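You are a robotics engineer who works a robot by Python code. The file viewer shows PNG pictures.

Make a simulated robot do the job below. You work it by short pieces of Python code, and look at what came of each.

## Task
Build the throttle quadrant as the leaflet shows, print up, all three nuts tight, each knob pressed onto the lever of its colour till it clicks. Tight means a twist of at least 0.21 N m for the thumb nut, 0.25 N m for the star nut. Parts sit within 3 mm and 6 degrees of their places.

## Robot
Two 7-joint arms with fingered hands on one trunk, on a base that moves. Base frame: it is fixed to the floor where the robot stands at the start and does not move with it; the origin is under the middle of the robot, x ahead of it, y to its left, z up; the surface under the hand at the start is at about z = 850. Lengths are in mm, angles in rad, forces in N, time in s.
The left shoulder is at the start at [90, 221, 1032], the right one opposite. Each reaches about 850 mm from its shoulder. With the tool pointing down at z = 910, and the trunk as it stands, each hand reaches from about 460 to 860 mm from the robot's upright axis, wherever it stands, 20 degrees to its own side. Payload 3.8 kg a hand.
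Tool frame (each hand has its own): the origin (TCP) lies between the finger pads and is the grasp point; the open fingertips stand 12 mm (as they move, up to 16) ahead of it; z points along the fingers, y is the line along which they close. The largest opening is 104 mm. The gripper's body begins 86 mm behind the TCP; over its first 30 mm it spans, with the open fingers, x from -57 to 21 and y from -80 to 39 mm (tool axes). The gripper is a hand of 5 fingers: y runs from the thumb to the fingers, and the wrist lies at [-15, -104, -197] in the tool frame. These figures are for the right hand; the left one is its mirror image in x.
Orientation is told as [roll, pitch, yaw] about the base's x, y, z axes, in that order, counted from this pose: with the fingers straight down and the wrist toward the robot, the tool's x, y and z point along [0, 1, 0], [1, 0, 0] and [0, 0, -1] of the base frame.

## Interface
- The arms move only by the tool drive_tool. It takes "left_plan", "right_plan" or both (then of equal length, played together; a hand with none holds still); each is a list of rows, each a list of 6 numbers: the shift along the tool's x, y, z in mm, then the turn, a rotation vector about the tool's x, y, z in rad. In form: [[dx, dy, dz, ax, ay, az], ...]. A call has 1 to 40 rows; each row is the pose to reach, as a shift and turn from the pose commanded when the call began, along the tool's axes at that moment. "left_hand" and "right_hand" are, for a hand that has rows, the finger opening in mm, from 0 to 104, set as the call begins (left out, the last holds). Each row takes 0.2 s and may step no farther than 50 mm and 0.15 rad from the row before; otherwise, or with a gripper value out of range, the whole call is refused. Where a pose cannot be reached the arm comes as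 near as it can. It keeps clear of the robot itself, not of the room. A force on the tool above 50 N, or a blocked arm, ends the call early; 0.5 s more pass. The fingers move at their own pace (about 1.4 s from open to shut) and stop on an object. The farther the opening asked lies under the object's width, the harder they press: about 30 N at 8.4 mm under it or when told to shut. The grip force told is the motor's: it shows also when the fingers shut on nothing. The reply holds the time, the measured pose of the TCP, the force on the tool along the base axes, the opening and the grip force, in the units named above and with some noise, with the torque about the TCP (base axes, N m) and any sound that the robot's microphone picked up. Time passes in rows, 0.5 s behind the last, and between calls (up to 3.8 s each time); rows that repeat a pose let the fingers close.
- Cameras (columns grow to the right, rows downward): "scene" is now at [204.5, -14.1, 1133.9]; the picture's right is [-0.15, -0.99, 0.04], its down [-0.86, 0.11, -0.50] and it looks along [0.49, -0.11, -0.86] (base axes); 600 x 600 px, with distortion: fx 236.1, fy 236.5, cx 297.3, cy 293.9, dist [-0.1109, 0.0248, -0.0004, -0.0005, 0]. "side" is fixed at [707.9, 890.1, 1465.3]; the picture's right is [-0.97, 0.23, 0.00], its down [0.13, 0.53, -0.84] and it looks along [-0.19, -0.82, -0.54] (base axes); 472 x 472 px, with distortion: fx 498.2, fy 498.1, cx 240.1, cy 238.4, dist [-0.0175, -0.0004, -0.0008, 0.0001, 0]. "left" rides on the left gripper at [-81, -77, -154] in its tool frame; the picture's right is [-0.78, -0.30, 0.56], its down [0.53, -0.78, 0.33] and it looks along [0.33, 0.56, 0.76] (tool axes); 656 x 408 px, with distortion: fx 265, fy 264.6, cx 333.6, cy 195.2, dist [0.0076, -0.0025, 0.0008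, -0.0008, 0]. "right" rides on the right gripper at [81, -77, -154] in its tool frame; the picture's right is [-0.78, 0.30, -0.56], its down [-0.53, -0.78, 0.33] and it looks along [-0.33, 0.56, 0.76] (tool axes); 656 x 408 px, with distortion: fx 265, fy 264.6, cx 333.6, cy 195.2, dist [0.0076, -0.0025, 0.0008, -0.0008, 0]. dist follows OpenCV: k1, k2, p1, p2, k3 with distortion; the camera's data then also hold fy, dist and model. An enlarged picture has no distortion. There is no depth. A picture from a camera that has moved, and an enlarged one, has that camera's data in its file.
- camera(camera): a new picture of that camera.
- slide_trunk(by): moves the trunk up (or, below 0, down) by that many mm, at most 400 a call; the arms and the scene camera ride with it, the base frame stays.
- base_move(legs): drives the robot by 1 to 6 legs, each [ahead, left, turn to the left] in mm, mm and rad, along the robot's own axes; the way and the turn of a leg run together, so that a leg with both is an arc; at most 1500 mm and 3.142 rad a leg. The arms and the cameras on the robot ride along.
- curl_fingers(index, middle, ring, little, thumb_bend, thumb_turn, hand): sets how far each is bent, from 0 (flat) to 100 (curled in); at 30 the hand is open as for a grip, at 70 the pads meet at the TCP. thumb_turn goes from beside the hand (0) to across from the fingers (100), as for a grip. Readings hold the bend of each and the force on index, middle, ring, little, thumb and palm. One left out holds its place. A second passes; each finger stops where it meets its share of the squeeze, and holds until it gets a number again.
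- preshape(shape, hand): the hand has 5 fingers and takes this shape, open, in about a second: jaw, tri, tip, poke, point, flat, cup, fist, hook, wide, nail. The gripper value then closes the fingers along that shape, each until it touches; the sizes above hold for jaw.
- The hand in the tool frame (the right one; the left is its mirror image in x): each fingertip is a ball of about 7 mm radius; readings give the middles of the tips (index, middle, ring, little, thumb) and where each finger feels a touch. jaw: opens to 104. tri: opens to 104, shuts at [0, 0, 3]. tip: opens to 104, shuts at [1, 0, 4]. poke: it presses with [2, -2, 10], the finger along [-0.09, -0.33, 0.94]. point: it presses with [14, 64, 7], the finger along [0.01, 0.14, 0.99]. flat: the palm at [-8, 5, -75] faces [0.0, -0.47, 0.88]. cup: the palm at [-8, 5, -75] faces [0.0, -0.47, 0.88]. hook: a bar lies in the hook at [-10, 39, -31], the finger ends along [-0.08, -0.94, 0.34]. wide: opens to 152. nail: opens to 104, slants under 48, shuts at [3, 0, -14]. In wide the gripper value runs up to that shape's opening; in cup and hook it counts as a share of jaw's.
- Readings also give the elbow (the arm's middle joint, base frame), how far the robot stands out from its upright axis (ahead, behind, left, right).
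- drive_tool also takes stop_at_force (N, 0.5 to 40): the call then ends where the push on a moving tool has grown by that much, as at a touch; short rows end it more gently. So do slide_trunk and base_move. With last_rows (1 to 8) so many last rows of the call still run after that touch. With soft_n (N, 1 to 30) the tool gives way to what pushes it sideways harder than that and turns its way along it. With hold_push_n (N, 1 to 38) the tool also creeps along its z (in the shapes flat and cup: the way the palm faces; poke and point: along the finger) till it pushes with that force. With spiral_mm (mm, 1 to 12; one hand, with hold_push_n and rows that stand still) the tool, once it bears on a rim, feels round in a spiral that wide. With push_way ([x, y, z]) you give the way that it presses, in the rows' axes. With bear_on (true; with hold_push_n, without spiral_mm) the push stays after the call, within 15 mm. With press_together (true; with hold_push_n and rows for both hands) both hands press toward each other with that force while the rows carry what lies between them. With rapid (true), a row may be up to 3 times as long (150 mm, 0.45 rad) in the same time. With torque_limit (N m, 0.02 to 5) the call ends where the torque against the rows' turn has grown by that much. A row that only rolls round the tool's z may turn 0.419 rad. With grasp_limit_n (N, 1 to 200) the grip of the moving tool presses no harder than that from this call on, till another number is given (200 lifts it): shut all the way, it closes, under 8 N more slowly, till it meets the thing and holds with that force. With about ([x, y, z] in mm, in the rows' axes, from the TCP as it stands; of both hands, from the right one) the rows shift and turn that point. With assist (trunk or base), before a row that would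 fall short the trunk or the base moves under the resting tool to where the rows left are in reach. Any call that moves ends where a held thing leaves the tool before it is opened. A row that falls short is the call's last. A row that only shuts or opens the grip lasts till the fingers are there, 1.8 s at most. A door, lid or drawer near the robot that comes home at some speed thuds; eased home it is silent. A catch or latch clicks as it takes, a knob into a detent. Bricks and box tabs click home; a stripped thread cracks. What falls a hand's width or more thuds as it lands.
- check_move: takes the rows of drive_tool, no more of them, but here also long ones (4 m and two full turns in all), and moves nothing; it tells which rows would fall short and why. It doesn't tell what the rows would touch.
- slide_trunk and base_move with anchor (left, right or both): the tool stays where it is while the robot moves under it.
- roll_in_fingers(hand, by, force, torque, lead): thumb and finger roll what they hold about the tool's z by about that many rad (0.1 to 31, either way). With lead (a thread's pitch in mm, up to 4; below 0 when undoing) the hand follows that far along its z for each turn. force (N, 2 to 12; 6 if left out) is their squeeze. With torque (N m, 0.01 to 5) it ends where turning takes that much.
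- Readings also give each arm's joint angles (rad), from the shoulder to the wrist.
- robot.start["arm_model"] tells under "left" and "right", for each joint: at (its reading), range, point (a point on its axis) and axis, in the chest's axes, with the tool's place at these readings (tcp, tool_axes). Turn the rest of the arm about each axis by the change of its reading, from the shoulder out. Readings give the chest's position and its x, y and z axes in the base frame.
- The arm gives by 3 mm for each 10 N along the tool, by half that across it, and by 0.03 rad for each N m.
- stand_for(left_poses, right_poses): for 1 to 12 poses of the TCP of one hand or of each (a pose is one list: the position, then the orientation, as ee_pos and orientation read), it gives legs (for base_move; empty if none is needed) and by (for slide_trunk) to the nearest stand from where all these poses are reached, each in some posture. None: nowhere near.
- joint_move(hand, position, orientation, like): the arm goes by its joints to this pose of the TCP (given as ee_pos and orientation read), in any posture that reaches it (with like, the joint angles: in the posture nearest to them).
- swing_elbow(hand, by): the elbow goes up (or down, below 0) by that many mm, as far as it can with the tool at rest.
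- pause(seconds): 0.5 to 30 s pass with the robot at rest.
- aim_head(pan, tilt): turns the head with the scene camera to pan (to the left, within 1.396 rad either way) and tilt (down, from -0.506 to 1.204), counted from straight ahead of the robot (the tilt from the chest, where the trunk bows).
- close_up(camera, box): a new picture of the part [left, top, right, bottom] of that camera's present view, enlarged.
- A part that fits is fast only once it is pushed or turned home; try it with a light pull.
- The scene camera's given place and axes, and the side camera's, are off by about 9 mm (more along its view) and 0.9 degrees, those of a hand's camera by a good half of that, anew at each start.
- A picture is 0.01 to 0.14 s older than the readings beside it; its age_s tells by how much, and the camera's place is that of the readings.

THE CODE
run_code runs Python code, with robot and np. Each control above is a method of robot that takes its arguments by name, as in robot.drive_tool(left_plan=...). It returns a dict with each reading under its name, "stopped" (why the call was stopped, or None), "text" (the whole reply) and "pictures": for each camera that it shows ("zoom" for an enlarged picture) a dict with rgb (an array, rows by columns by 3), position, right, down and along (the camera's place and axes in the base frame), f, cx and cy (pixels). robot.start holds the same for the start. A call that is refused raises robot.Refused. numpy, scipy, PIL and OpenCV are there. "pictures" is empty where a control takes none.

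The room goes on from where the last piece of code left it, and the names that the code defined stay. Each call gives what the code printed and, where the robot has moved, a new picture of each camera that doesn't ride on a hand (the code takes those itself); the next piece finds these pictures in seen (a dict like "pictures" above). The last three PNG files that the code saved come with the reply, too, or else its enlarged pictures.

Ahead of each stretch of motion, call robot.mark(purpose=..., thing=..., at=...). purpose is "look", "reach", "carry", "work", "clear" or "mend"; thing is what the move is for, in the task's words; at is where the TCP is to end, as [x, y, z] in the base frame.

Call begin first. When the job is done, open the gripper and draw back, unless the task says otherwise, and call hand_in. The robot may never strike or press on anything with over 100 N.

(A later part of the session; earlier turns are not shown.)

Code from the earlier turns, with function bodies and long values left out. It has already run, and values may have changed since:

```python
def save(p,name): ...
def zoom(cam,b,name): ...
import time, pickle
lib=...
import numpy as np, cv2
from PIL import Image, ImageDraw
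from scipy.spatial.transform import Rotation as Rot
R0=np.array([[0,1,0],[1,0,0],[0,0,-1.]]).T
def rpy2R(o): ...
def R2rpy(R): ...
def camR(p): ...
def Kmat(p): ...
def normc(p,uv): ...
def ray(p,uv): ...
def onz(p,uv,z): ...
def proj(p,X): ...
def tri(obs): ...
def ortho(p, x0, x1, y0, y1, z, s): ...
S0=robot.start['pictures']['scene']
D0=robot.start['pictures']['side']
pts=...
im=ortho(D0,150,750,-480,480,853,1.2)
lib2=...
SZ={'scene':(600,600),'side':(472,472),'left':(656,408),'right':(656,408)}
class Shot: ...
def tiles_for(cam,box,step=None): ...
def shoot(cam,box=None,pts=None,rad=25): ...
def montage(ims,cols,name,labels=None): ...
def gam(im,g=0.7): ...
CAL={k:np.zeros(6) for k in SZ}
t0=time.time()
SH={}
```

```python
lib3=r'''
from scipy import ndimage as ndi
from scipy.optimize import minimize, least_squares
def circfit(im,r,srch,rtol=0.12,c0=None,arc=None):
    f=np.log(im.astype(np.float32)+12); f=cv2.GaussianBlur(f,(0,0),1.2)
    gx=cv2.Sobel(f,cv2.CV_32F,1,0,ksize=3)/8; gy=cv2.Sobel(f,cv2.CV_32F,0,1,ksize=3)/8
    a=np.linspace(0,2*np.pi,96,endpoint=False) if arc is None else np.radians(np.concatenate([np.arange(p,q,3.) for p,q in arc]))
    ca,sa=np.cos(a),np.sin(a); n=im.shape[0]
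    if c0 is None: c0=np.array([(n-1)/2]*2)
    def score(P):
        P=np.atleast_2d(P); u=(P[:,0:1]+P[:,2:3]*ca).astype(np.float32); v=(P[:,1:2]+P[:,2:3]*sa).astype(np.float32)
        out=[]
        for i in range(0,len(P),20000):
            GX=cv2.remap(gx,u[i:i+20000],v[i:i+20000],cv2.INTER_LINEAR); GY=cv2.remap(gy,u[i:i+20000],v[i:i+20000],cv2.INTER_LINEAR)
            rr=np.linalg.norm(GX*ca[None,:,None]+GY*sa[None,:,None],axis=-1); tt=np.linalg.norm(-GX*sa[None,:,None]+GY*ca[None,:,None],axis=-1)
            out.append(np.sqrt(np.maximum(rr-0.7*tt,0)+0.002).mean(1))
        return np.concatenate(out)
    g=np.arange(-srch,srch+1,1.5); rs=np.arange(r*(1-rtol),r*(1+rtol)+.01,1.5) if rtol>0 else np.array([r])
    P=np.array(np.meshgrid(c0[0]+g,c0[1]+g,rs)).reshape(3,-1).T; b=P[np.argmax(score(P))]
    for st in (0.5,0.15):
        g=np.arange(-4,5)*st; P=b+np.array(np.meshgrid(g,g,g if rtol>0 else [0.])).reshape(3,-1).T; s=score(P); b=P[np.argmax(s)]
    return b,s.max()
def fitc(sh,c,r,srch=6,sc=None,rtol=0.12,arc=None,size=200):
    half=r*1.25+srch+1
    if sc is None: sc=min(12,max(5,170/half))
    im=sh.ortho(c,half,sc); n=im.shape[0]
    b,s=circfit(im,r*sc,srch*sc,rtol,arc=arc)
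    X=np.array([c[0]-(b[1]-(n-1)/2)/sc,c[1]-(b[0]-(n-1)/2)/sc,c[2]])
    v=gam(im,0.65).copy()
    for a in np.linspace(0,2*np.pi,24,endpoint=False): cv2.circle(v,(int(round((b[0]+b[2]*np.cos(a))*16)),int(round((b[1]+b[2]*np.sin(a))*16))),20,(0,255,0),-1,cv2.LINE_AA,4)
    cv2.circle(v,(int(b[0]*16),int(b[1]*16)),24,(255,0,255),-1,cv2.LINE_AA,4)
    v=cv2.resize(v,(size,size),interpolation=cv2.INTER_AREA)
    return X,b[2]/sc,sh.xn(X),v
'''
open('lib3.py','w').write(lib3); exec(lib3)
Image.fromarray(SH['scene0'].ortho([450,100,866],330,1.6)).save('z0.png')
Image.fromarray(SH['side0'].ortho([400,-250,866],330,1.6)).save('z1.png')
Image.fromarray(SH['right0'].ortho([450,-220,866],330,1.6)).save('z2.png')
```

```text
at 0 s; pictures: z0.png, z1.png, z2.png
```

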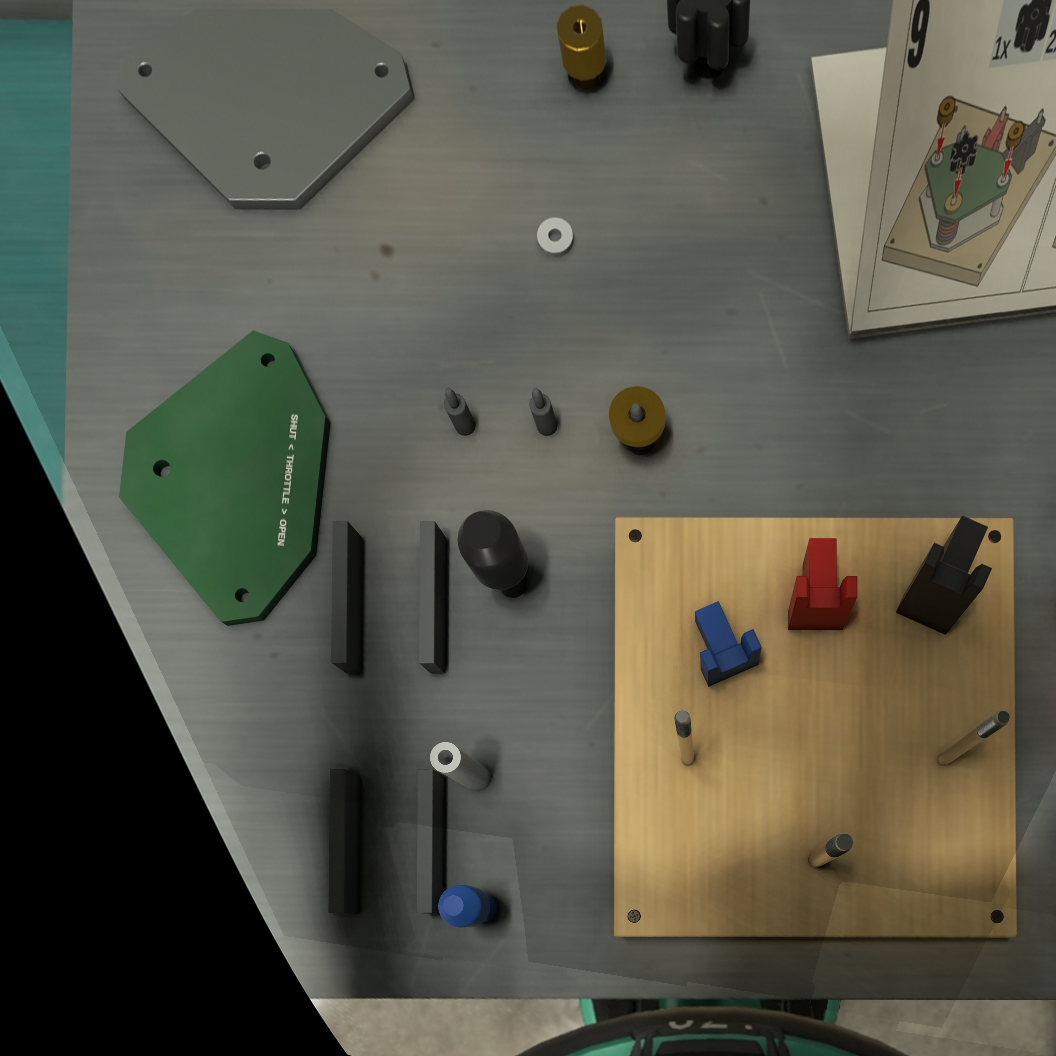

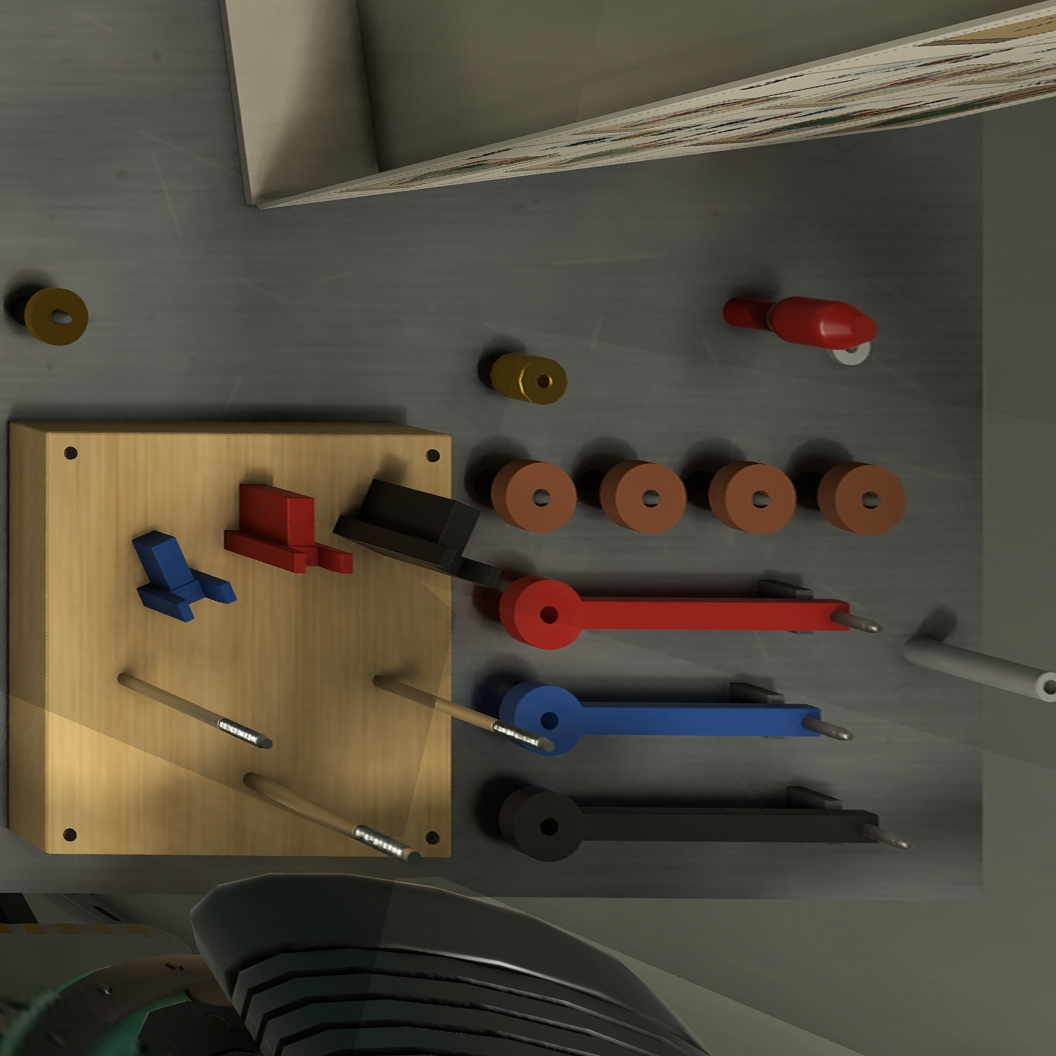

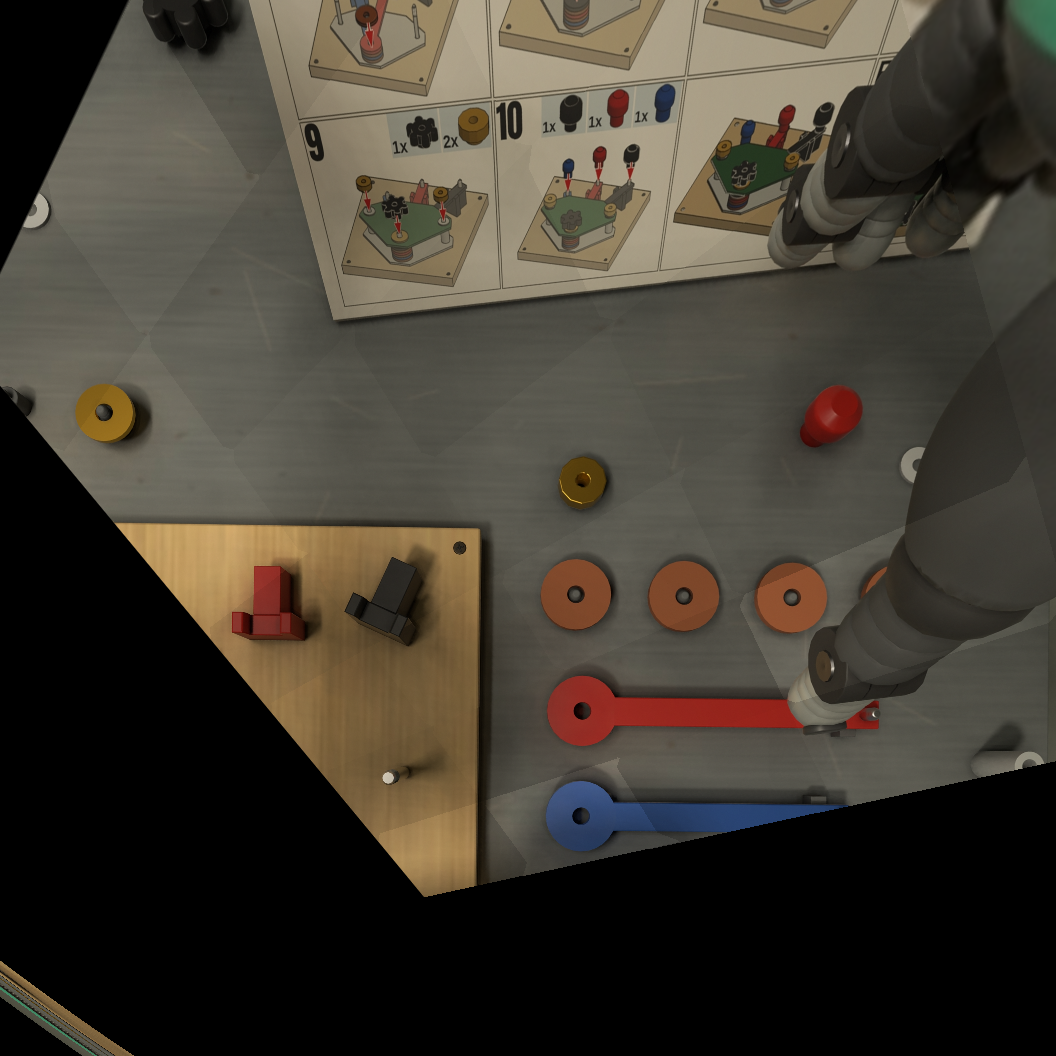

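```python
OBS={}  # (shot,feature)->(xn,sigma_px_mm)
def addpx(sh,c,sc,n,d,sig=0.7):
    for k,(u,v) in d.items():
        X=np.array([c[0]-(v-(n-1)/2)/sc,c[1]-(u-(n-1)/2)/sc,c[2]]); OBS[(sh,k)]=(SH[sh].xn(X),sig)
addpx('scene0',(450,100,866),1.6,1056,dict(FL=(635,536),FR=(994,537),NL=(634,916),NR=(997,916),washL=(555,235),brass=(637,415),greyHL=(145,70),greyHR=(381,70),greyHP=(262,160),greenHL=(268,360),greenHP=(162,468),greenHR=(242,595),spacerL=(445,757),studL=(682,718),studR=(1003,717),studP=(844,843),nutL=(580,26),blackknob=(481,525)))
addpx('scene0',(400,-300,862),2.4,1104,dict(washR=(950,329),nutR=(475,338),brown1=(470,508),brown2=(634,508),brown3=(798,508),brown4=(962,508),redhub=(484,683),bluehub=(485,843),blackhub=(487,1002),redknob=(921,181),redpin=(961,668),bluepin=(919,835)))
addpx('side0',(580,200,853),2,1080,dict(greyHL=(198,143),greyHR=(514,145),greyHP=(356,267),washL=(740,362),greenHL=(365,536),greenHP=(226,680),greenHR=(334,849),brass=(888,644),nutL=(820,134),star=(1012,111),blackknob=(779,865)))
addpx('side0',(400,-250,866),1.6,1056,dict(FL=(71,453),FR=(433,456),NL=(70,835),NR=(433,838),brown1=(541,497),brown2=(651,498),brown3=(760,499),brown4=(870,500),redhub=(549,614),bluehub=(549,720),blackhub=(549,826),nutR=(544,381),washR=(851,346),studL=(266,743),studR=(547,746),studP=(414,858),spacerR=(1050,687),redknob=(865,330),redpin=(877,628),bluepin=(849,737)))
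addpx('left0',(580,0,862),2,1080,dict(star=(539,121),nutL=(381,160),washL=(354,398),brass=(455,649),FL=(451,811),FR=(903,809),nutR=(1054,718)))
addpx('right0',(450,-220,866),1.6,1056,dict(brass=(104,412),FR=(460,548),nutR=(583,480),brown1=(576,594),brown2=(684,596),brown3=(792,597),redhub=(582,711),bluehub=(581,816),studR=(388,778),redknob=(843,404),washR=(918,466),spacerR=(1029,765)))
lib4=r'''
def triang(obs):
    A=np.zeros((3,3));b=np.zeros(3);L=[]
    for sh,xn in obs:
        o,R=sh.pose(); d=R@np.r_[xn,1]; d/=np.linalg.norm(d); M=np.eye(3)-np.outer(d,d); A+=M;b+=M@o;L.append((M,o))
    X=np.linalg.solve(A,b); return X,np.array([np.linalg.norm(M@(X-o)) for M,o in L])
PRI={'scene':(6,0.009),'side':(6,0.009),'left':(3,0.0055),'right':(3,0.0055)}
SHOTERR={}
def shot_sig(n):
    return {'side':(0.01,1e-5),'scene':(0.4,0.001)}.get(SH[n].cam,(0.35,0.0015))
def BA(level=(),known={},verbose=True):
    from collections import Counter
    cnt=Counter(k for s,k in OBS); feats=[k for k in cnt if cnt[k]>=2 or k in known]; cams=list(SZ)
    obs=[(s,k,x,sg) for (s,k),(x,sg) in OBS.items() if k in feats]; shots=sorted(set(o[0] for o in obs))
    X0=[PT[k] if k in PT else (np.array(known[k][0],float) if k in known else triang([(SH[s],x) for s,kk,x,sg in obs if kk==k])[0]) for k in feats]
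    nc=6*len(cams); ns=6*len(shots)
    p0=np.r_[np.concatenate([CAL[c] for c in cams]),np.zeros(ns),np.ravel(X0)]
    si=np.array([shots.index(o[0]) for o in obs]); fi=np.array([feats.index(o[1]) for o in obs]); xn=np.array([o[2] for o in obs]); sg=np.array([o[3] for o in obs])
    R0s=np.array([camR(SH[s].base) for s in shots]); o0=np.array([SH[s].base['position'] for s in shots],float); ci=np.array([cams.index(SH[s].cam) for s in shots])
    cs=np.concatenate([np.r_[[PRI[c][0]]*3,[PRI[c][1]]*3] for c in cams]); ss=np.concatenate([np.r_[[shot_sig(s)[0]]*3,[shot_sig(s)[1]]*3] for s in shots])
    def rr(p):
        e=p[:nc].reshape(-1,6)[ci]+p[nc:nc+ns].reshape(-1,6); X=p[nc+ns:].reshape(-1,3)
        o=o0+np.einsum('nij,nj->ni',R0s,e[:,:3]); R=R0s@Rot.from_rotvec(e[:,3:]).as_matrix()
        c=np.einsum('ni,nij->nj',X[fi]-o[si],R[si]); d=np.c_[xn,np.ones(len(xn))]
        r=(c[:,:2]/c[:,2:3]-xn)*c[:,2:3]/np.sqrt(np.linalg.norm(d,axis=1))[:,None]
        return r,X
    def f(p):
        r,X=rr(p); ex=[]
        for grp in level:
            z=X[[feats.index(k) for k in grp if k in feats],2]; ex+=list((z-z.mean())/0.1)
        for k,(v,s_) in known.items():
            if k in feats: ex+=list((X[feats.index(k)]-np.array(v))/np.array(s_))
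        return np.r_[(r/sg[:,None]).ravel(),p[:nc]/cs,p[nc:nc+ns]/ss,ex]
    xs=np.r_[cs,ss,np.ones(len(p0)-nc-ns)]
    sol=least_squares(f,p0,x_scale=xs,loss='soft_l1',f_scale=2.0); p=sol.x
    for i,c in enumerate(cams): CAL[c]=p[6*i:6*i+6]
    for i,s in enumerate(shots): SHOTERR[s]=p[nc+6*i:nc+6*i+6]; SH[s].err=SHOTERR[s]
    r,X=rr(p); C=np.linalg.inv(sol.jac.T@sol.jac); sd=np.sqrt(np.diag(C))
    for i,k in enumerate(feats): PT[k]=X[i]
    if verbose:
        for i,c in enumerate(cams): print(c,CAL[c][:3],np.degrees(CAL[c][3:]),'+-',sd[6*i:6*i+3],np.degrees(sd[6*i+3:6*i+6]))
        print('rms',np.sqrt((r**2).mean()),'bad',[(o[0],o[1],round(float(np.linalg.norm(q)),2)) for o,q in zip(obs,r) if np.linalg.norm(q)>3*o[3]])
        if verbose==1:
            for i,k in enumerate(feats): print(k,X[i],sd[nc+ns+3*i:nc+ns+3*i+3],cnt[k])
def _pose(s):
    R=camR(s.base); o=np.array(s.base['position'],float); e=CAL[s.cam]+getattr(s,'err',0)
    return o+R@e[:3], R@Rot.from_rotvec(e[3:]).as_matrix()
Shot.pose=_pose
'''
open('lib4.py','w').write(lib4); exec(lib4)
PT={}
LEVEL=[['FL','FR','NL','NR'],['washL','washR'],['brown1','brown2','brown3','brown4'],['redhub','bluehub','blackhub'],['studL','studR'],['greyHL','greyHR','greyHP'],['greenHL','greenHR','greenHP'],['nutL','nutR']]
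BA(LEVEL)
```

```text
scene [-11.28   3.2   -0.58] [0.39 0.05 0.29] +- [2.65 2.8  2.61] [0.17 0.15 0.19]
side [ 3.58 -0.36  0.99] [-0.18  0.02 -0.04] +- [4.2  3.56 5.56] [0.09 0.18 0.16]
left [ 0.61  1.04 -4.29] [ 0.53 -0.25  0.49] +- [2.43 2.49 2.54] [0.28 0.24 0.27]
right [ 1.16 -2.42  5.09] [ 0.34  0.28 -0.38] +- [2.5  2.64 2.66] [0.27 0.24 0.21]
rms 0.23204616129564024 bad []
FL [444.83  43.62 867.29] [2.57 2.53 3.44] 3
FR [ 443.19 -180.58  867.28] [2.66 2.75 3.44] 4
NL [207.93  44.47 867.29] [2.77 2.7  3.44] 2
NR [ 206.79 -179.69  867.29] [2.85 2.96 3.44] 2
washL [664.85  99.29 848.43] [3.08 2.74 3.57] 3
brass [527.79  43.16 861.3 ] [2.68 2.58 3.49] 4
greyHL [774.56 372.29 850.71] [3.68 3.51 3.58] 2
greyHR [773.53 214.69 850.71] [3.53 3.09 3.58] 2
greyHP [712.62 293.67 850.72] [3.37 3.2  3.58] 2
greenHL [578.08 289.21 851.2 ] [3.   3.07 3.53] 2
greenHP [506.1  358.85 851.21] [2.96 3.27 3.53] 2
greenHR [421.57 305.4  851.22] [2.81 3.1  3.53] 2
studL [304.8   10.93 921.65] [2.59 2.59 3.25] 2
studR [ 303.75 -146.89  921.65] [2.61 2.69 3.25] 3
studP [242.2  -67.94 923.82] [2.68 2.72 3.37] 2
nutL [777.27  78.38 862.36] [3.5  2.86 3.51] 3
blackknob [431.68 129.1  886.81] [2.7  2.68 3.42] 2
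washR [ 505.63 -478.55  848.43] [3.22 4.14 3.57] 3
nutR [ 488.35 -257.73  862.36] [2.79 3.05 3.51] 4
brown1 [ 416.14 -253.49  863.71] [2.73 2.99 3.51] 3
brown2 [ 415.63 -321.27  863.71] [2.82 3.27 3.51] 3
brown3 [ 415.31 -389.02  863.71] [2.93 3.59 3.51] 3
brown4 [ 414.84 -456.64  863.71] [3.08 3.99 3.51] 2
redhub [ 343.12 -257.88  864.  ] [2.73 3.03 3.53] 3
bluehub [ 277.27 -257.71  864.  ] [2.81 3.06 3.53] 3
blackhub [ 211.52 -257.76  864.01] [2.93 3.21 3.53] 2
redknob [ 526.47 -410.1   883.21] [3.12 3.72 3.5 ] 3
redpin [ 342.14 -435.34  875.35] [3.03 4.21 3.64] 2
bluepin [ 276.05 -416.78  875.99] [3.06 4.3  3.71] 2
star [787.65  -3.57 870.17] [3.54 2.88 3.56] 2
spacerR [ 311.43 -522.67  882.53] [3.24 5.01 3.83] 2
at 0 s; pictures: none, as the robot has not moved
```

```python
RAD=dict(FL=4,FR=4,NL=4,NR=4,washL=12,washR=12,brass=18,greyHL=4.7,greyHR=4.7,greyHP=5.7,greenHL=4.7,greenHR=4.7,greenHP=5.7,studL=3,studR=3,studP=4,nutL=4.3,nutR=4.3,star=5.3,brown1=22,brown2=22,brown3=22,brown4=22,redhub=5.4,bluehub=5.4,blackhub=5.4,spacerR=9,spacerL=9,blackknob=10,redknob=7.5)
PT['spacerL']=SH['scene0'].onz(OBS[('scene0','spacerL')][0],882.5)
ims=[];lab=[];TMP={}
for (s,k) in list(OBS):
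    if k not in RAD: continue
    c=SH[s].onz(OBS[(s,k)][0],PT[k][2])
    X,r,xn,v=fitc(SH[s],c,RAD[k],srch=1.5,size=130,rtol=0.15 if RAD[k]<11 else 0.05)
    TMP[(s,k)]=xn; ims.append(v); lab.append(f'{s[:2]} {k} {r:.1f}')
montage(ims[:40],8,'z0.png',lab[:40]); montage(ims[40:],8,'z1.png',lab[40:])
```

```text
at 0 s; pictures: z0.png, z1.png
```

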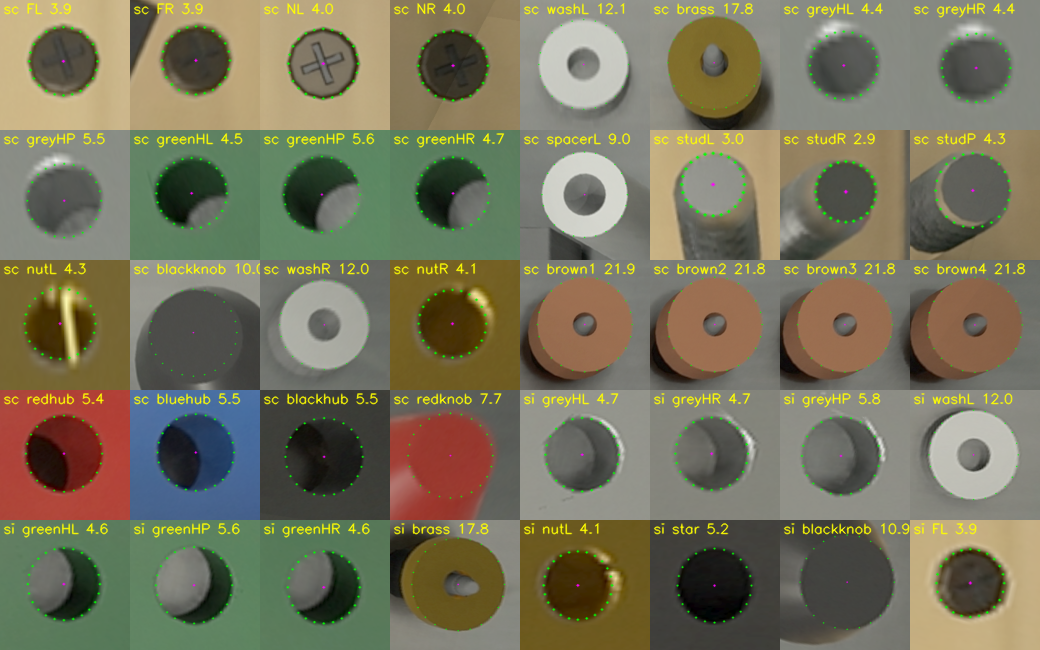

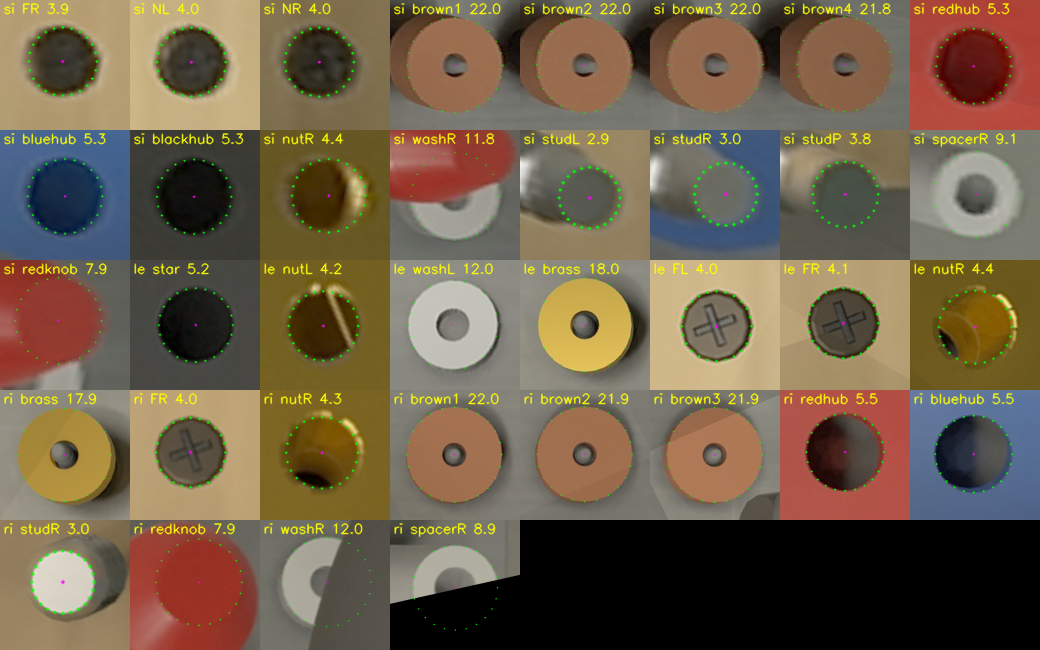

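```python
for key,xn in TMP.items():
    sg=0.15
    if key[1] in('blackknob','redknob') or key in [('scene0','studP'),('scene0','nutL')] or key[1].startswith('grey'): sg=0.4
    OBS[key]=(xn,sg)
BA(LEVEL)
for hand,P in [('right',[242,-68,930]),('left',[242,-68,930]),('left',[730,293,860]),('right',[505,-478,860])]:
    for yaw in (0,0.6,-0.6):
        r=robot.stand_for(**{hand+'_poses':[P+[0,0,yaw]]}); print(hand,P,yaw,r['text'][:300])
```

```text
scene [-13.21   3.15  -0.71] [0.59 0.09 0.33] +- [2.48 2.71 2.51] [0.08 0.12 0.18]
side [ 4.09 -1.63 -0.63] [-0.23 -0.02  0.08] +- [4.06 3.13 5.5 ] [0.02 0.17 0.11]
left [ 3.05  1.43 -4.94] [ 0.65 -0.77  0.63] +- [2.53 2.2  2.5 ] [0.18 0.15 0.2 ]
right [ 0.86 -5.25  4.71] [ 0.21  0.2  -0.42] +- [2.28 2.81 2.54] [0.16 0.13 0.18]
rms 0.05886075005335754 bad []
FL [445.69  45.02 868.53] [2.42 2.36 3.42] 3
FR [ 444.17 -178.55  868.48] [2.51 2.62 3.42] 4
NL [209.24  46.38 868.52] [2.67 2.41 3.42] 2
NR [ 207.86 -177.07  868.5 ] [2.76 2.67 3.43] 2
washL [665.71 101.08 850.47] [2.85 2.6  3.51] 3
brass [528.51  44.44 863.43] [2.5  2.41 3.45] 4
greyHL [775.49 373.44 852.51] [3.48 3.4  3.51] 2
greyHR [774.48 215.83 852.5 ] [3.31 2.96 3.51] 2
greyHP [713.2  295.03 852.51] [3.17 3.07 3.51] 2
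greenHL [579.03 290.5  852.62] [2.78 2.89 3.49] 2
greenHP [506.93 360.01 852.64] [2.76 3.07 3.49] 2
greenHR [422.31 306.46 852.64] [2.62 2.86 3.49] 2
studL [305.86  12.81 923.28] [2.47 2.35 3.2 ] 2
studR [ 304.85 -144.87  923.27] [2.54 2.53 3.2 ] 3
studP [243.5  -65.65 925.3 ] [2.61 2.46 3.21] 2
nutL [778.09  80.22 864.44] [3.23 2.76 3.45] 3
blackknob [432.31 130.57 887.91] [2.47 2.45 3.36] 2
washR [ 506.07 -475.89  850.53] [3.02 3.77 3.51] 3
nutR [ 488.72 -255.19  864.43] [2.63 2.88 3.45] 4
brown1 [ 416.86 -251.27  865.22] [2.58 2.83 3.44] 3
brown2 [ 416.44 -319.    865.22] [2.68 3.07 3.44] 3
brown3 [ 416.01 -386.78  865.22] [2.79 3.34 3.44] 3
brown4 [ 415.59 -454.49  865.2 ] [2.92 3.64 3.44] 2
redhub [ 344.04 -255.76  865.29] [2.62 2.84 3.44] 3
bluehub [ 278.19 -255.42  865.31] [2.7  2.85 3.44] 3
blackhub [ 212.29 -255.03  865.3 ] [2.84 2.89 3.44] 2
redknob [ 527.53 -408.57  884.21] [2.92 3.5  3.39] 3
redpin [ 342.78 -433.12  876.61] [2.96 3.92 3.56] 2
bluepin [ 276.79 -414.38  877.15] [3.01 3.94 3.6 ] 2
star [788.19  -2.31 872.41] [3.26 2.76 3.42] 2
spacerR [ 311.75 -521.21  883.38] [3.12 4.   3.4 ] 2
right [242, -68, 930] 0 legs: [[-150.0, 0.0, 0.0]]
by: 0.0
right [242, -68, 930] 0.6 legs: [[-150.0, 0.0, 0.0]]
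by: 0.0
right [242, -68, 930] -0.6 legs: []
by: 200.0
left [242, -68, 930] 0 legs: [[-75.0, 75.0, 0.0]]
by: 0.0
left [242, -68, 930] 0.6 legs: [[-75.0, 0.0, 0.0]]
by: 0.0
left [242, -68, 930] -0.6 legs: [[-75.0, 0.0, 0.0]]
by: 0.0
left [730, 293, 860] 0 legs: []
by: -100.0
left [730, 293, 860] 0.6 legs: []
by: -100.0
left [730, 293, 860] -0.6 legs: [[0.0, 75.0, 0.0], [0.0, 0.0, -1.047]]
by: 100.0
right [505, -478, 860] 0 legs: []
by: 0.0
right [505, -478, 860] 0.6 legs: []
by: 0.0
right [505, -478, 860] -0.6 legs: []
by: 0.0
at 0 s; pictures: scene, side
```

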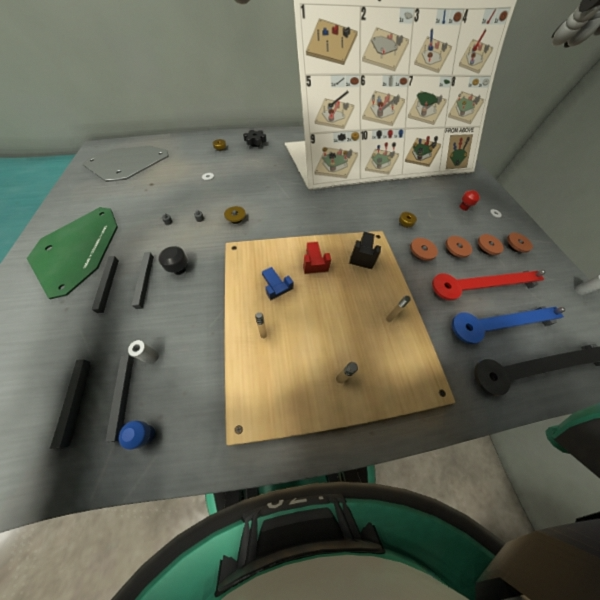

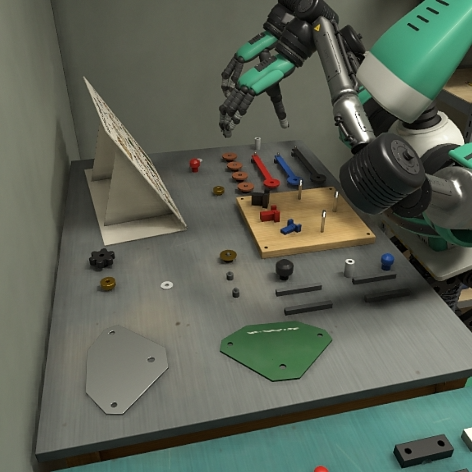

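```python
lib5=r'''
AM=robot.start['arm_model']
def _rot(a,t):
    K=np.array([[0,-a[2],a[1]],[a[2],0,-a[0]],[-a[1],a[0],0]]); return np.eye(3)+np.sin(t)*K+(1-np.cos(t))*K@K
ARM={h:dict(q0=np.array(m['at']),lo=np.array(m['range'])[:,0],hi=np.array(m['range'])[:,1],P=np.array(m['point']),A=np.array(m['axis'])/np.linalg.norm(m['axis'],axis=1,keepdims=True),tcp=np.array(m['tcp']),T=np.array(m['tool_axes']).T) for h,m in AM.items()}
def chest_of(r): return np.array(r['chest position'],float),np.array(r['chest axes'],float).T
def fk(h,q,ch):
    m=ARM[h]; R=ch[1].copy(); t=ch[0].copy(); Ps=[];As=[]
    for i in range(7):
        Ps.append(R@m['P'][i]+t); As.append(R@m['A'][i])
        Q=_rot(m['A'][i],q[i]-m['q0'][i]); t=t+R@(m['P'][i]-Q@m['P'][i]); R=R@Q
    return R@m['tcp']+t,R@m['T'],np.array(Ps),np.array(As)
def ik(h,p,R,q,ch,it=60,cent=0.0):
    m=ARM[h]; q=np.clip(np.array(q,float),m['lo'],m['hi'])
    for k in range(it):
        x,T,P,A=fk(h,q,ch); e=np.r_[p-x,300*Rot.from_matrix(R@T.T).as_rotvec()]
        n=np.linalg.norm(e)
        if n<0.3 and (cent==0 or k>it//2): break
        J=np.r_[np.cross(A,x-P).T,300*A.T]
        if n>60: e=e*60/n
        free=np.ones(7,bool)
        for _ in range(3):
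            Jf=J*free; Ji=Jf.T@np.linalg.inv(Jf@Jf.T+25*np.eye(6)); dq=Ji@e
            if cent:
                g=-(1/np.maximum(m['hi']-q,0.05)**2-1/np.maximum(q-m['lo'],0.05)**2); g=np.clip(cent*g,-0.1,0.1)*free
                if k<it*0.7: dq=dq+(g-Ji@(Jf@g))
            bad=((q+dq<m['lo'])&(q<=m['lo']+1e-6))|((q+dq>m['hi'])&(q>=m['hi']-1e-6))
            if not bad.any(): break
            free&=~bad
        q=np.clip(q+dq,m['lo'],m['hi'])
    x,T,P,A=fk(h,q,ch); e=np.r_[p-x,300*Rot.from_matrix(R@T.T).as_rotvec()]
    return q,np.linalg.norm(e),P,min((q-m['lo']).min(),(m['hi']-q).min())
'''
open('lib5.py','w').write(lib5); exec(lib5)
st=robot.start; ch0=chest_of(st)
for h in ('left','right'):
    x,T,P,A=fk(h,st[h+'_joint angles'],ch0); print(x,R2rpy(T),P[3],st[h+'_elbow']); print(P)
Lp={'grey':[745,295,845,0,0,0],'plate':[282,-66,865,0,0,0],'plateup':[282,-66,940,0,0,0],'green':[500,320,845,0,0,-1.67],'star':[788,-2,865,0,0,-0.5],'nutL':[778,80,860,0,0,-0.4],'washL':[666,101,865,0,0,-0.4],'spL':[301,150,880,0,0,-0.6],'studL':[306,13,940,0,0,-0.6],'piv':[243,-66,940,0,0,-0.9],'bk':[212,146,875,0,0,-1.0]}
Rp={'b1':[416,-251,865,0,0,0.3],'b4':[416,-455,865,0,0,0],'piv':[243,-66,940,0,0,1.0],'pivlo':[243,-66,875,0,0,1.0],'blk':[212,-310,865,0,0,0],'blu':[278,-310,865,0,0,0],'bluP':[295,-43,880,0,0,2.0],'bluP2':[295,-43,945,0,0,2.0],'spR':[312,-521,880,0,0,0],'rk':[528,-409,875,0,0,0]}
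for k,v in Lp.items(): print('L',k,robot.stand_for(left_poses=[v])['text'].replace('\n',' '))
for k,v in Rp.items(): print('R',k,robot.stand_for(right_poses=[v])['text'].replace('\n',' '))
print(robot.stand_for(right_poses=list(Rp.values()))['text'])
print(robot.stand_for(left_poses=list(Lp.values()))['text'])
print(robot.stand_for(left_poses=[Lp[k] for k in ('plate','plateup','green','spL','studL','piv','bk')],right_poses=list(Rp.values()))['text'])
```

```text
[ 463.7    -0.65 1126.1 ] [ 0. -0.  0.] [ 349.88  293.21 1148.84] [351.1, 294.5, 1148.4]
[[  90.44  152.1  1032.19]
 [  90.44  221.1  1032.2 ]
 [ 167.4   250.04 1062.24]
 [ 349.88  293.21 1148.84]
 [ 370.52  207.68 1213.29]
 [ 359.07   14.   1323.27]
 [ 392.24   14.1  1279.35]]
[ 396.93 -284.1  1105.94] [-0. -0.  0.] [  70.19 -488.89 1150.58] [69.3, -488.5, 1152.0]
[[  90.34 -152.1  1032.19]
 [  90.34 -221.1  1032.18]
 [  78.22 -302.82 1061.43]
 [  70.19 -488.89 1150.58]
 [ 146.53 -442.17 1212.89]
 [ 292.16 -299.32 1303.  ]
 [ 325.28 -299.18 1259.14]]
L grey legs: [] by: -100.0
L plate legs: [] by: 100.0
L plateup legs: [] by: 100.0
L green legs: [] by: 0.0
L star legs: [[0.0, 0.0, -1.047]] by: 100.0
L nutL legs: [[0.0, 0.0, -1.047]] by: 100.0
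L washL legs: [] by: 0.0
L spL legs: [] by: 200.0
L studL legs: [[-75.0, 0.0, 0.0]] by: 0.0
L piv legs: [[-75.0, 0.0, 0.0]] by: 0.0
L bk legs: [] by: 300.0
R b1 legs: [] by: 100.0
R b4 legs: [] by: 0.0
R piv legs: [[-75.0, -75.0, 0.0]] by: 0.0
R pivlo legs: [] by: 200.0
R blk legs: [] by: 300.0
R blu legs: [] by: 200.0
R bluP legs: [] by: 0.0
R bluP2 legs: [] by: 0.0
R spR legs: [] by: 0.0
R rk legs: [] by: 0.0
legs: []
by: 300.0
legs: None
by: None
legs: [[-150.0, 75.0, 0.0]]
by: -100.0
at 0 s; pictures: scene, side
```

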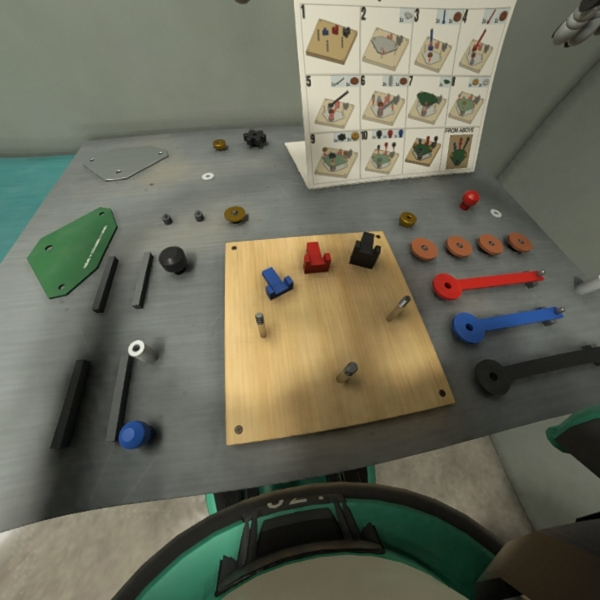

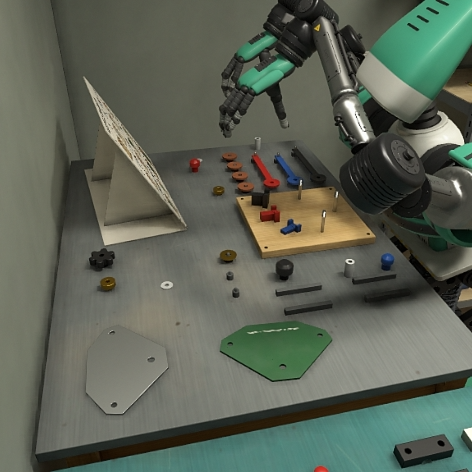

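```python
zoom('side',[236,0,472,330],'z0.png')
zoom('scene',[330,330,600,600],'z1.png')
print('wall/floor',onz(S0,[(489,436),(520,505)],0))
print('side wall corner',onz(D0,[(77,160),(200,147)],849))
def chest_at(bx,by,th,dz):
    c=ch0[0]-np.array([2,0,0]); Q=_rot(np.array([0,0,1.]),th); return Q@c+np.array([bx,by,dz]),Q@ch0[1]
def best_ik(h,p,yaw,ch,seeds=None):
    R=rpy2R([0,0,yaw]); out=None
    for q in seeds or [st['right_joint angles'],[0.7,0.8,-0.2,1.5,1.5,-1.2,0.7]]:
        q=np.array(q,float)
        if h=='left': q=q*np.array([1,1,1,1,1,1,1])
        q,e,P,mg=ik(h,np.array(p,float),R,q,ch,it=50,cent=0.01)
        if e<2 and (out is None or mg>out[3]): out=(q,e,P,mg)
    return out
for h in ('left','right'):
    print(h,ARM[h]['lo'],ARM[h]['hi'])
q=np.array(st['right_joint angles']); print(fk('left',q,ch0)[0],fk('right',q,ch0)[0],R2rpy(fk('left',q,ch0)[1]))
```

```text
wall/floor [[  -8.81 -926.48    0.  ]
 [-261.89 -926.68    0.  ]]
side wall corner [[ 864.73 -576.37  849.  ]
 [ 486.38 -589.12  849.  ]]
left [-1.15 -0.4  -2.57  0.03 -2.86 -2.01 -3.  ] [2.97 2.57 2.57 2.51 2.86 2.01 3.  ]
right [-1.15 -0.4  -2.57  0.03 -2.86 -2.01 -3.  ] [2.97 2.57 2.57 2.51 2.86 2.01 3.  ]
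[ 396.98  284.06 1105.99] [ 396.93 -284.1  1105.94] [ 0. -0. -0.]
at 0 s; pictures: z0.png, z1.png
```

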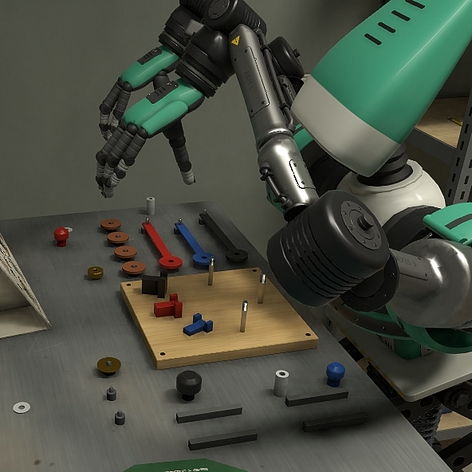

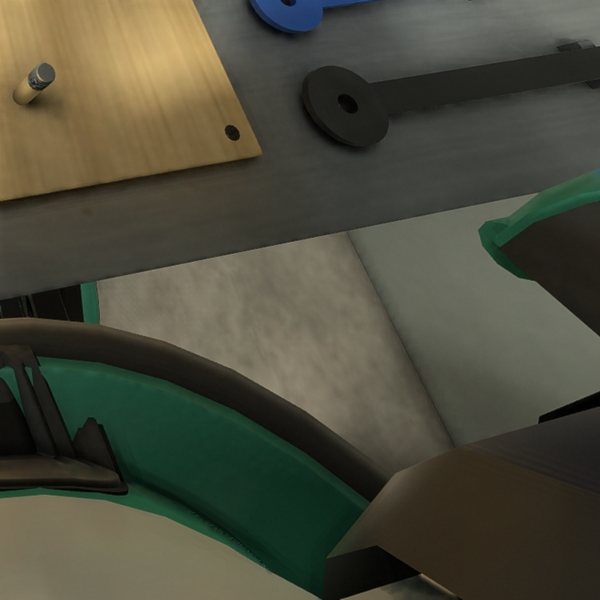

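```python
Lq={'grey':([745,295,850],0),'plate':([282,-66,870],0),'plateup':([282,-66,945],0),'green':([500,320,850],-1.67),'star':([788,-2,865],-0.4),'nutL':([778,80,860],-0.3),'washL':([666,101,865],-0.3),'brass':([528,44,865],-0.4),'spL':([301,150,880],-0.6),'studL':([306,13,945],-0.6),'piv':([243,-66,945],-0.9),'bk':([212,146,875],-0.6),'bkP':([388,-2,920],-0.6)}
Rq={'b1':([416,-251,865],0.3),'b4':([416,-455,865],0),'piv':([243,-66,945],1.0),'piv.5':([243,-66,945],0.5),'blk':([212,-310,865],0),'blkup':([212,-310,945],0),'blu':([278,-310,865],0),'bluP':([295,-43,880],2.0),'bluP2':([295,-43,945],2.0),'spR':([312,-521,880],0),'studR':([305,-145,945],0.6),'rk':([528,-409,875],0)}
for stn in [(2,0,0,0),(2,0,0,200),(-100,0,0,100),(-100,0,0,200),(-160,-30,0,0),(-160,-30,0,100),(-220,-30,0,0),(-220,-30,0,100),(0,0,-0.4,100),(-60,0,-0.4,100)]:
    ch=chest_at(*stn); s=str(stn)+'\n  L '
    for k,(p,y) in Lq.items():
        o=best_ik('left',p,y,ch); s+=f"{k}:{'--' if o is None else round(o[3],2)} "
    s+='\n  R '
    for k,(p,y) in Rq.items():
        o=best_ik('right',p,y,ch); s+=f"{k}:{'--' if o is None else round(o[3],2)} "
    print(s)
```

```text
(2, 0, 0, 0)
  L grey:0.74 plate:0.14 plateup:0.2 green:0.34 star:-- nutL:0.56 washL:0.62 brass:0.45 spL:-- studL:-- piv:-- bk:-- bkP:0.11 
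  R b1:-- b4:0.31 piv:-- piv.5:-- blk:-- blkup:-- blu:-- bluP:0.11 bluP2:0.17 spR:0.33 studR:-- rk:0.54 
(2, 0, 0, 200)
  L grey:0.84 plate:0.17 plateup:0.13 green:0.52 star:-- nutL:-- washL:0.87 brass:0.6 spL:-- studL:-- piv:-- bk:-- bkP:0.15 
  R b1:0.16 b4:0.46 piv:-- piv.5:-- blk:-- blkup:-- blu:-- bluP:0.24 bluP2:0.15 spR:0.45 studR:-- rk:0.66 
(-100, 0, 0, 100)
  L grey:-- plate:0.07 plateup:0.3 green:0.34 star:-- nutL:-- washL:0.63 brass:0.74 spL:-- studL:0.09 piv:0.11 bk:-- bkP:0.39 
  R b1:0.36 b4:0.63 piv:-- piv.5:-- blk:-- blkup:-- blu:-- bluP:0.48 bluP2:0.47 spR:0.52 studR:-- rk:0.87 
(-100, 0, 0, 200)
  L grey:-- plate:0.22 plateup:0.03 green:0.43 star:-- nutL:-- washL:0.52 brass:0.83 spL:0.11 studL:0.14 piv:0.16 bk:-- bkP:0.46 
  R b1:0.49 b4:0.75 piv:-- piv.5:-- blk:-- blkup:-- blu:0.08 bluP:0.59 bluP2:0.51 spR:0.63 studR:0.02 rk:1.07 
(-160, -30, 0, 0)
  L grey:-- plate:0.2 plateup:0.3 green:-- star:-- nutL:-- washL:-- brass:0.68 spL:0.18 studL:0.32 piv:0.29 bk:-- bkP:0.53 
  R b1:0.55 b4:0.76 piv:0.2 piv.5:0.12 blk:-- blkup:-- blu:0.03 bluP:0.45 bluP2:0.4 spR:0.58 studR:0.26 rk:0.67 
(-160, -30, 0, 100)
  L grey:-- plate:0.16 plateup:0.14 green:-- star:-- nutL:-- washL:-- brass:0.82 spL:0.19 studL:0.25 piv:0.22 bk:-- bkP:0.58 
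  R b1:0.58 b4:0.78 piv:0.13 piv.5:0.04 blk:-- blkup:-- blu:0.05 bluP:0.5 bluP2:0.47 spR:0.58 studR:0.18 rk:0.86 
(-220, -30, 0, 0)
  L grey:-- plate:0.27 plateup:0.27 green:-- star:-- nutL:-- washL:-- brass:0.66 spL:0.4 studL:0.5 piv:0.48 bk:0.07 bkP:0.57 
  R b1:0.64 b4:0.7 piv:0.41 piv.5:0.3 blk:0.01 blkup:0.08 blu:0.24 bluP:0.41 bluP2:0.36 spR:0.75 studR:0.48 rk:0.75 
(-220, -30, 0, 100)
  L grey:-- plate:0.3 plateup:0.27 green:-- star:-- nutL:-- washL:-- brass:0.64 spL:0.41 studL:0.47 piv:0.42 bk:0.08 bkP:0.69 
  R b1:0.81 b4:0.9 piv:0.34 piv.5:0.23 blk:0.03 blkup:0.0 blu:0.26 bluP:0.47 bluP2:0.44 spR:0.78 studR:0.41 rk:0.86 
(0, 0, -0.4, 100)
  L grey:1.01 plate:-- plateup:-- green:0.39 star:0.87 nutL:0.86 washL:0.61 brass:0.14 spL:-- studL:-- piv:-- bk:-- bkP:-- 
  R b1:0.32 b4:0.56 piv:-- piv.5:-- blk:-- blkup:-- blu:-- bluP:0.47 bluP2:0.46 spR:0.45 studR:-- rk:0.79 
(-60, 0, -0.4, 100)
  L grey:0.97 plate:-- plateup:-- green:0.42 star:0.63 nutL:0.89 washL:0.84 brass:0.35 spL:-- studL:-- piv:-- bk:-- bkP:-- 
  R b1:0.55 b4:0.78 piv:0.09 piv.5:0.0 blk:-- blkup:-- blu:0.05 bluP:0.5 bluP2:0.48 spR:0.6 studR:0.15 rk:0.84
at 0 s; pictures: none, as the robot has not moved
```

```python
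lib6=r'''
from scipy.spatial.transform import Slerp
LAST={'r':robot.start}; LOG=[]
def upd(r,tag=''):
    LAST['r']={k:v for k,v in r.items() if k!='pictures'}; LOG.append((tag,LAST['r'])); return r
def pose(h): r=LAST['r']; return np.array(r[h+'_ee_pos'],float),rpy2R(r[h+'_orientation'])
def show(h=None,tips=True):
    r=LAST['r']; print('t',r.get('t'),'stopped:',r.get('stopped'),'base',r.get('robot x, y, heading'),'chest',r.get('chest position'))
    for hh in ([h] if h else ['left','right']):
        print(' ',hh,r[hh+'_ee_pos'],r[hh+'_orientation'],'F',r[hh+'_ft_force'],'T',r[hh+'_wrist_torque'],'w',r[hh+'_gripper_width'],'g',r[hh+'_grip_force'],r[hh+'_shape'])
        if tips: print('   ff',r[hh+'_finger forces'],'tips',r[hh+'_fingertips'],'\n   q',r[hh+'_joint angles'],'elbow',r[hh+'_elbow'])
    known=('t:','left_','right_','trunk travel','robot x','stands out','chest ','head pan')
    for l in r.get('text','').split('\n'):
        if l.strip() and (not l.startswith(known) or 'touch' in l or 'mean' in l): print('  >',l)
def asR(o):
    if o is None: return None
    o=np.array(o,float)
    return o if o.shape==(3,3) else rpy2R([0,0,float(o)] if o.ndim==0 else o)
def dense(start,wps,blend):
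    # polyline with rounded corners; each waypoint (p,R[,speed scale of the leg to it])
    P=[start[0]];Rs=[start[1]];V=[]
    for w in wps:
        P.append(np.array(w[0],float)); R=asR(w[1]) if len(w)>1 else None; Rs.append(Rs[-1] if R is None else R); V.append(w[2] if len(w)>2 else 1.)
    L=[max(np.linalg.norm(P[i+1]-P[i]),300*np.linalg.norm(Rot.from_matrix(Rs[i].T@Rs[i+1]).as_rotvec()),1e-3) for i in range(len(V))]
    S=np.r_[0,np.cumsum(L)]; s=np.linspace(0,S[-1],max(int(S[-1]),50)); sl=Slerp(S,Rot.from_matrix(np.array(Rs))); P=np.array(P)
    def at(u):
        u=np.clip(u,0,S[-1]); return np.stack([np.interp(u,S,P[:,k]) for k in range(3)],-1),sl(u)
    p,R=at(s); q=R.as_quat()
    for i in range(1,len(V)):
        b=min(blend,L[i-1]*0.5,L[i]*0.5); k=np.abs(s-S[i])<b
        if k.any():
            u=((s[k]-S[i])/b+1)/2; (pa,pb,pc),Rr=at(np.array([S[i]-b,S[i],S[i]+b])); qq=Rr.as_quat()
            for j in (0,2):
                if qq[j]@qq[1]<0: qq[j]*=-1
            W=np.c_[(1-u)**2,2*u*(1-u),u**2]; p[k]=W@np.array([pa,pb,pc]); q[k]=W@qq
    v=np.array(V)[np.clip(np.searchsorted(S,s)-1,0,len(V)-1)]
    return p,Rot.from_quat(q),v
def plan(start,wps,vmax=44,acc=16,blend=40,n=None):
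    p,R,v=dense(start,wps,blend)
    ds=np.maximum(np.linalg.norm(np.diff(p,axis=0),axis=1),(R[:-1].inv()*R[1:]).magnitude()*320)+1e-9
    vv=v*vmax; vv[0]=vv[-1]=0.02
    for i in range(1,len(vv)): vv[i]=min(vv[i],np.sqrt(vv[i-1]**2+2*acc*ds[i-1]))
    for i in range(len(vv)-2,-1,-1): vv[i]=min(vv[i],np.sqrt(vv[i+1]**2+2*acc*ds[i]))
    T=np.r_[0,np.cumsum(ds/((vv[1:]+vv[:-1])/2))]; N=max(int(np.ceil(T[-1])),1)
    if n: N=max(N,n)
    t=np.arange(1,N+1)/N*T[-1]; t[-1]=T[-1]
    pp=np.stack([np.interp(t,T,p[:,k]) for k in range(3)],-1); RR=Slerp(T,R)(np.clip(t,0,T[-1])).as_matrix()
    return pp,RR
def torows(start,pp,RR):
    p0,Ra=start
    return [[float(x) for x in np.r_[Ra.T@(p-p0),Rot.from_matrix(Ra.T@R).as_rotvec()]] for p,R in zip(pp,RR)]
def rows_for(h,wps,hold=0,start=None,**kw):
    s=start or pose(h); rows=torows(s,*plan(s,wps,**kw)); return rows+[rows[-1]]*hold
def chk(h,wps,**kw):
    rows=rows_for(h,wps,**kw); r=robot.check_move(**{h+'_plan':rows}); print(len(rows),'rows:',r['text'][:700]); return r
def go(h,wps,hand=None,hold=0,opts={},quiet=False,**kw):
    rows=rows_for(h,wps,hold,**kw); a={h+'_plan':rows}; a.update(opts)
    if hand is not None: a[h+'_hand']=float(hand)
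    r=upd(robot.drive_tool(**a),'go '+h)
    if not quiet: show(h)
    return r
def go2(wl,wr,lh=None,rh=None,opts={},**kw):
    n=max(len(rows_for('left',wl,**kw)),len(rows_for('right',wr,**kw)))
    a=dict(left_plan=rows_for('left',wl,n=n,**kw),right_plan=rows_for('right',wr,n=n,**kw)); a.update(opts)
    if lh is not None: a['left_hand']=float(lh)
    if rh is not None: a['right_hand']=float(rh)
    r=upd(robot.drive_tool(**a),'go2'); show(); return r
def rel(h,rows,hand=None,quiet=False,**opts):
    a={h+'_plan':[[float(x) for x in r] for r in rows]}; a.update(opts)
    if hand is not None: a[h+'_hand']=float(hand)
    r=upd(robot.drive_tool(**a),'rel '+h)
    if not quiet: show(h)
    return r
def mark(purpose,thing,at): robot.mark(purpose=purpose,thing=thing,at=[round(float(x),1) for x in at])
def simq(h,wps,q=None,ch=None,start=None):
    ch=ch or chest_of(LAST['r']); q=np.array(LAST['r'][h+'_joint angles'] if q is None else q); pp,RR=plan(start or pose(h),wps); out=[]
    for p,R in zip(pp,RR):
        q,e,P,mg=ik(h,p,R,q,ch,it=16,cent=0.005); out.append((e,mg,P[3],q))
    return out
'''
open('lib6.py','w').write(lib6); exec(lib6)
def grid(im,c,sc,step=10):
    im=np.ascontiguousarray(im).copy(); n=im.shape[0]; half=n/2/sc
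    for x in np.arange(np.ceil((c[0]-half)/step)*step,c[0]+half,step):
        v=int(round((n-1)/2-(x-c[0])*sc)); cv2.line(im,(0,v),(8,v),(255,255,0),1); cv2.putText(im,'%d'%x,(10,v+4),0,0.35,(255,255,0),1)
    for y in np.arange(np.ceil((c[1]-half)/step)*step,c[1]+half,step):
        u=int(round((n-1)/2-(y-c[1])*sc)); cv2.line(im,(u,0),(u,8),(255,255,0),1); cv2.putText(im,'%d'%y,(u-12,20),0,0.35,(255,255,0),1)
    return im
c=[750,295,852.5]; Image.fromarray(grid(gam(SH['side0'].ortho(c,110,4)),c,4)).save('z0.png')
c=[500,315,852.6]; Image.fromarray(grid(gam(SH['scene0'].ortho(c,110,4)),c,4)).save('z1.png')
c=[330,-66,868.5]; Image.fromarray(grid(gam(SH['scene0'].ortho(c,125,4)),c,4)).save('z2.png')
chk('left',[([700,260,1000],0),([750,290,900],0),([750,290,845],0)])
```

```text
15 rows: every row is in reach
left fingertips at the last pose, as now bent (base frame): [[807.0, 284.0, 843.0], [808.0, 301.0, 842.0], [809.0, 318.0, 846.0], [806.0, 333.0, 865.0], [690.0, 290.0, 844.0]]
at 0 s; pictures: scene, side, z0.png, z1.png, z2.png
```

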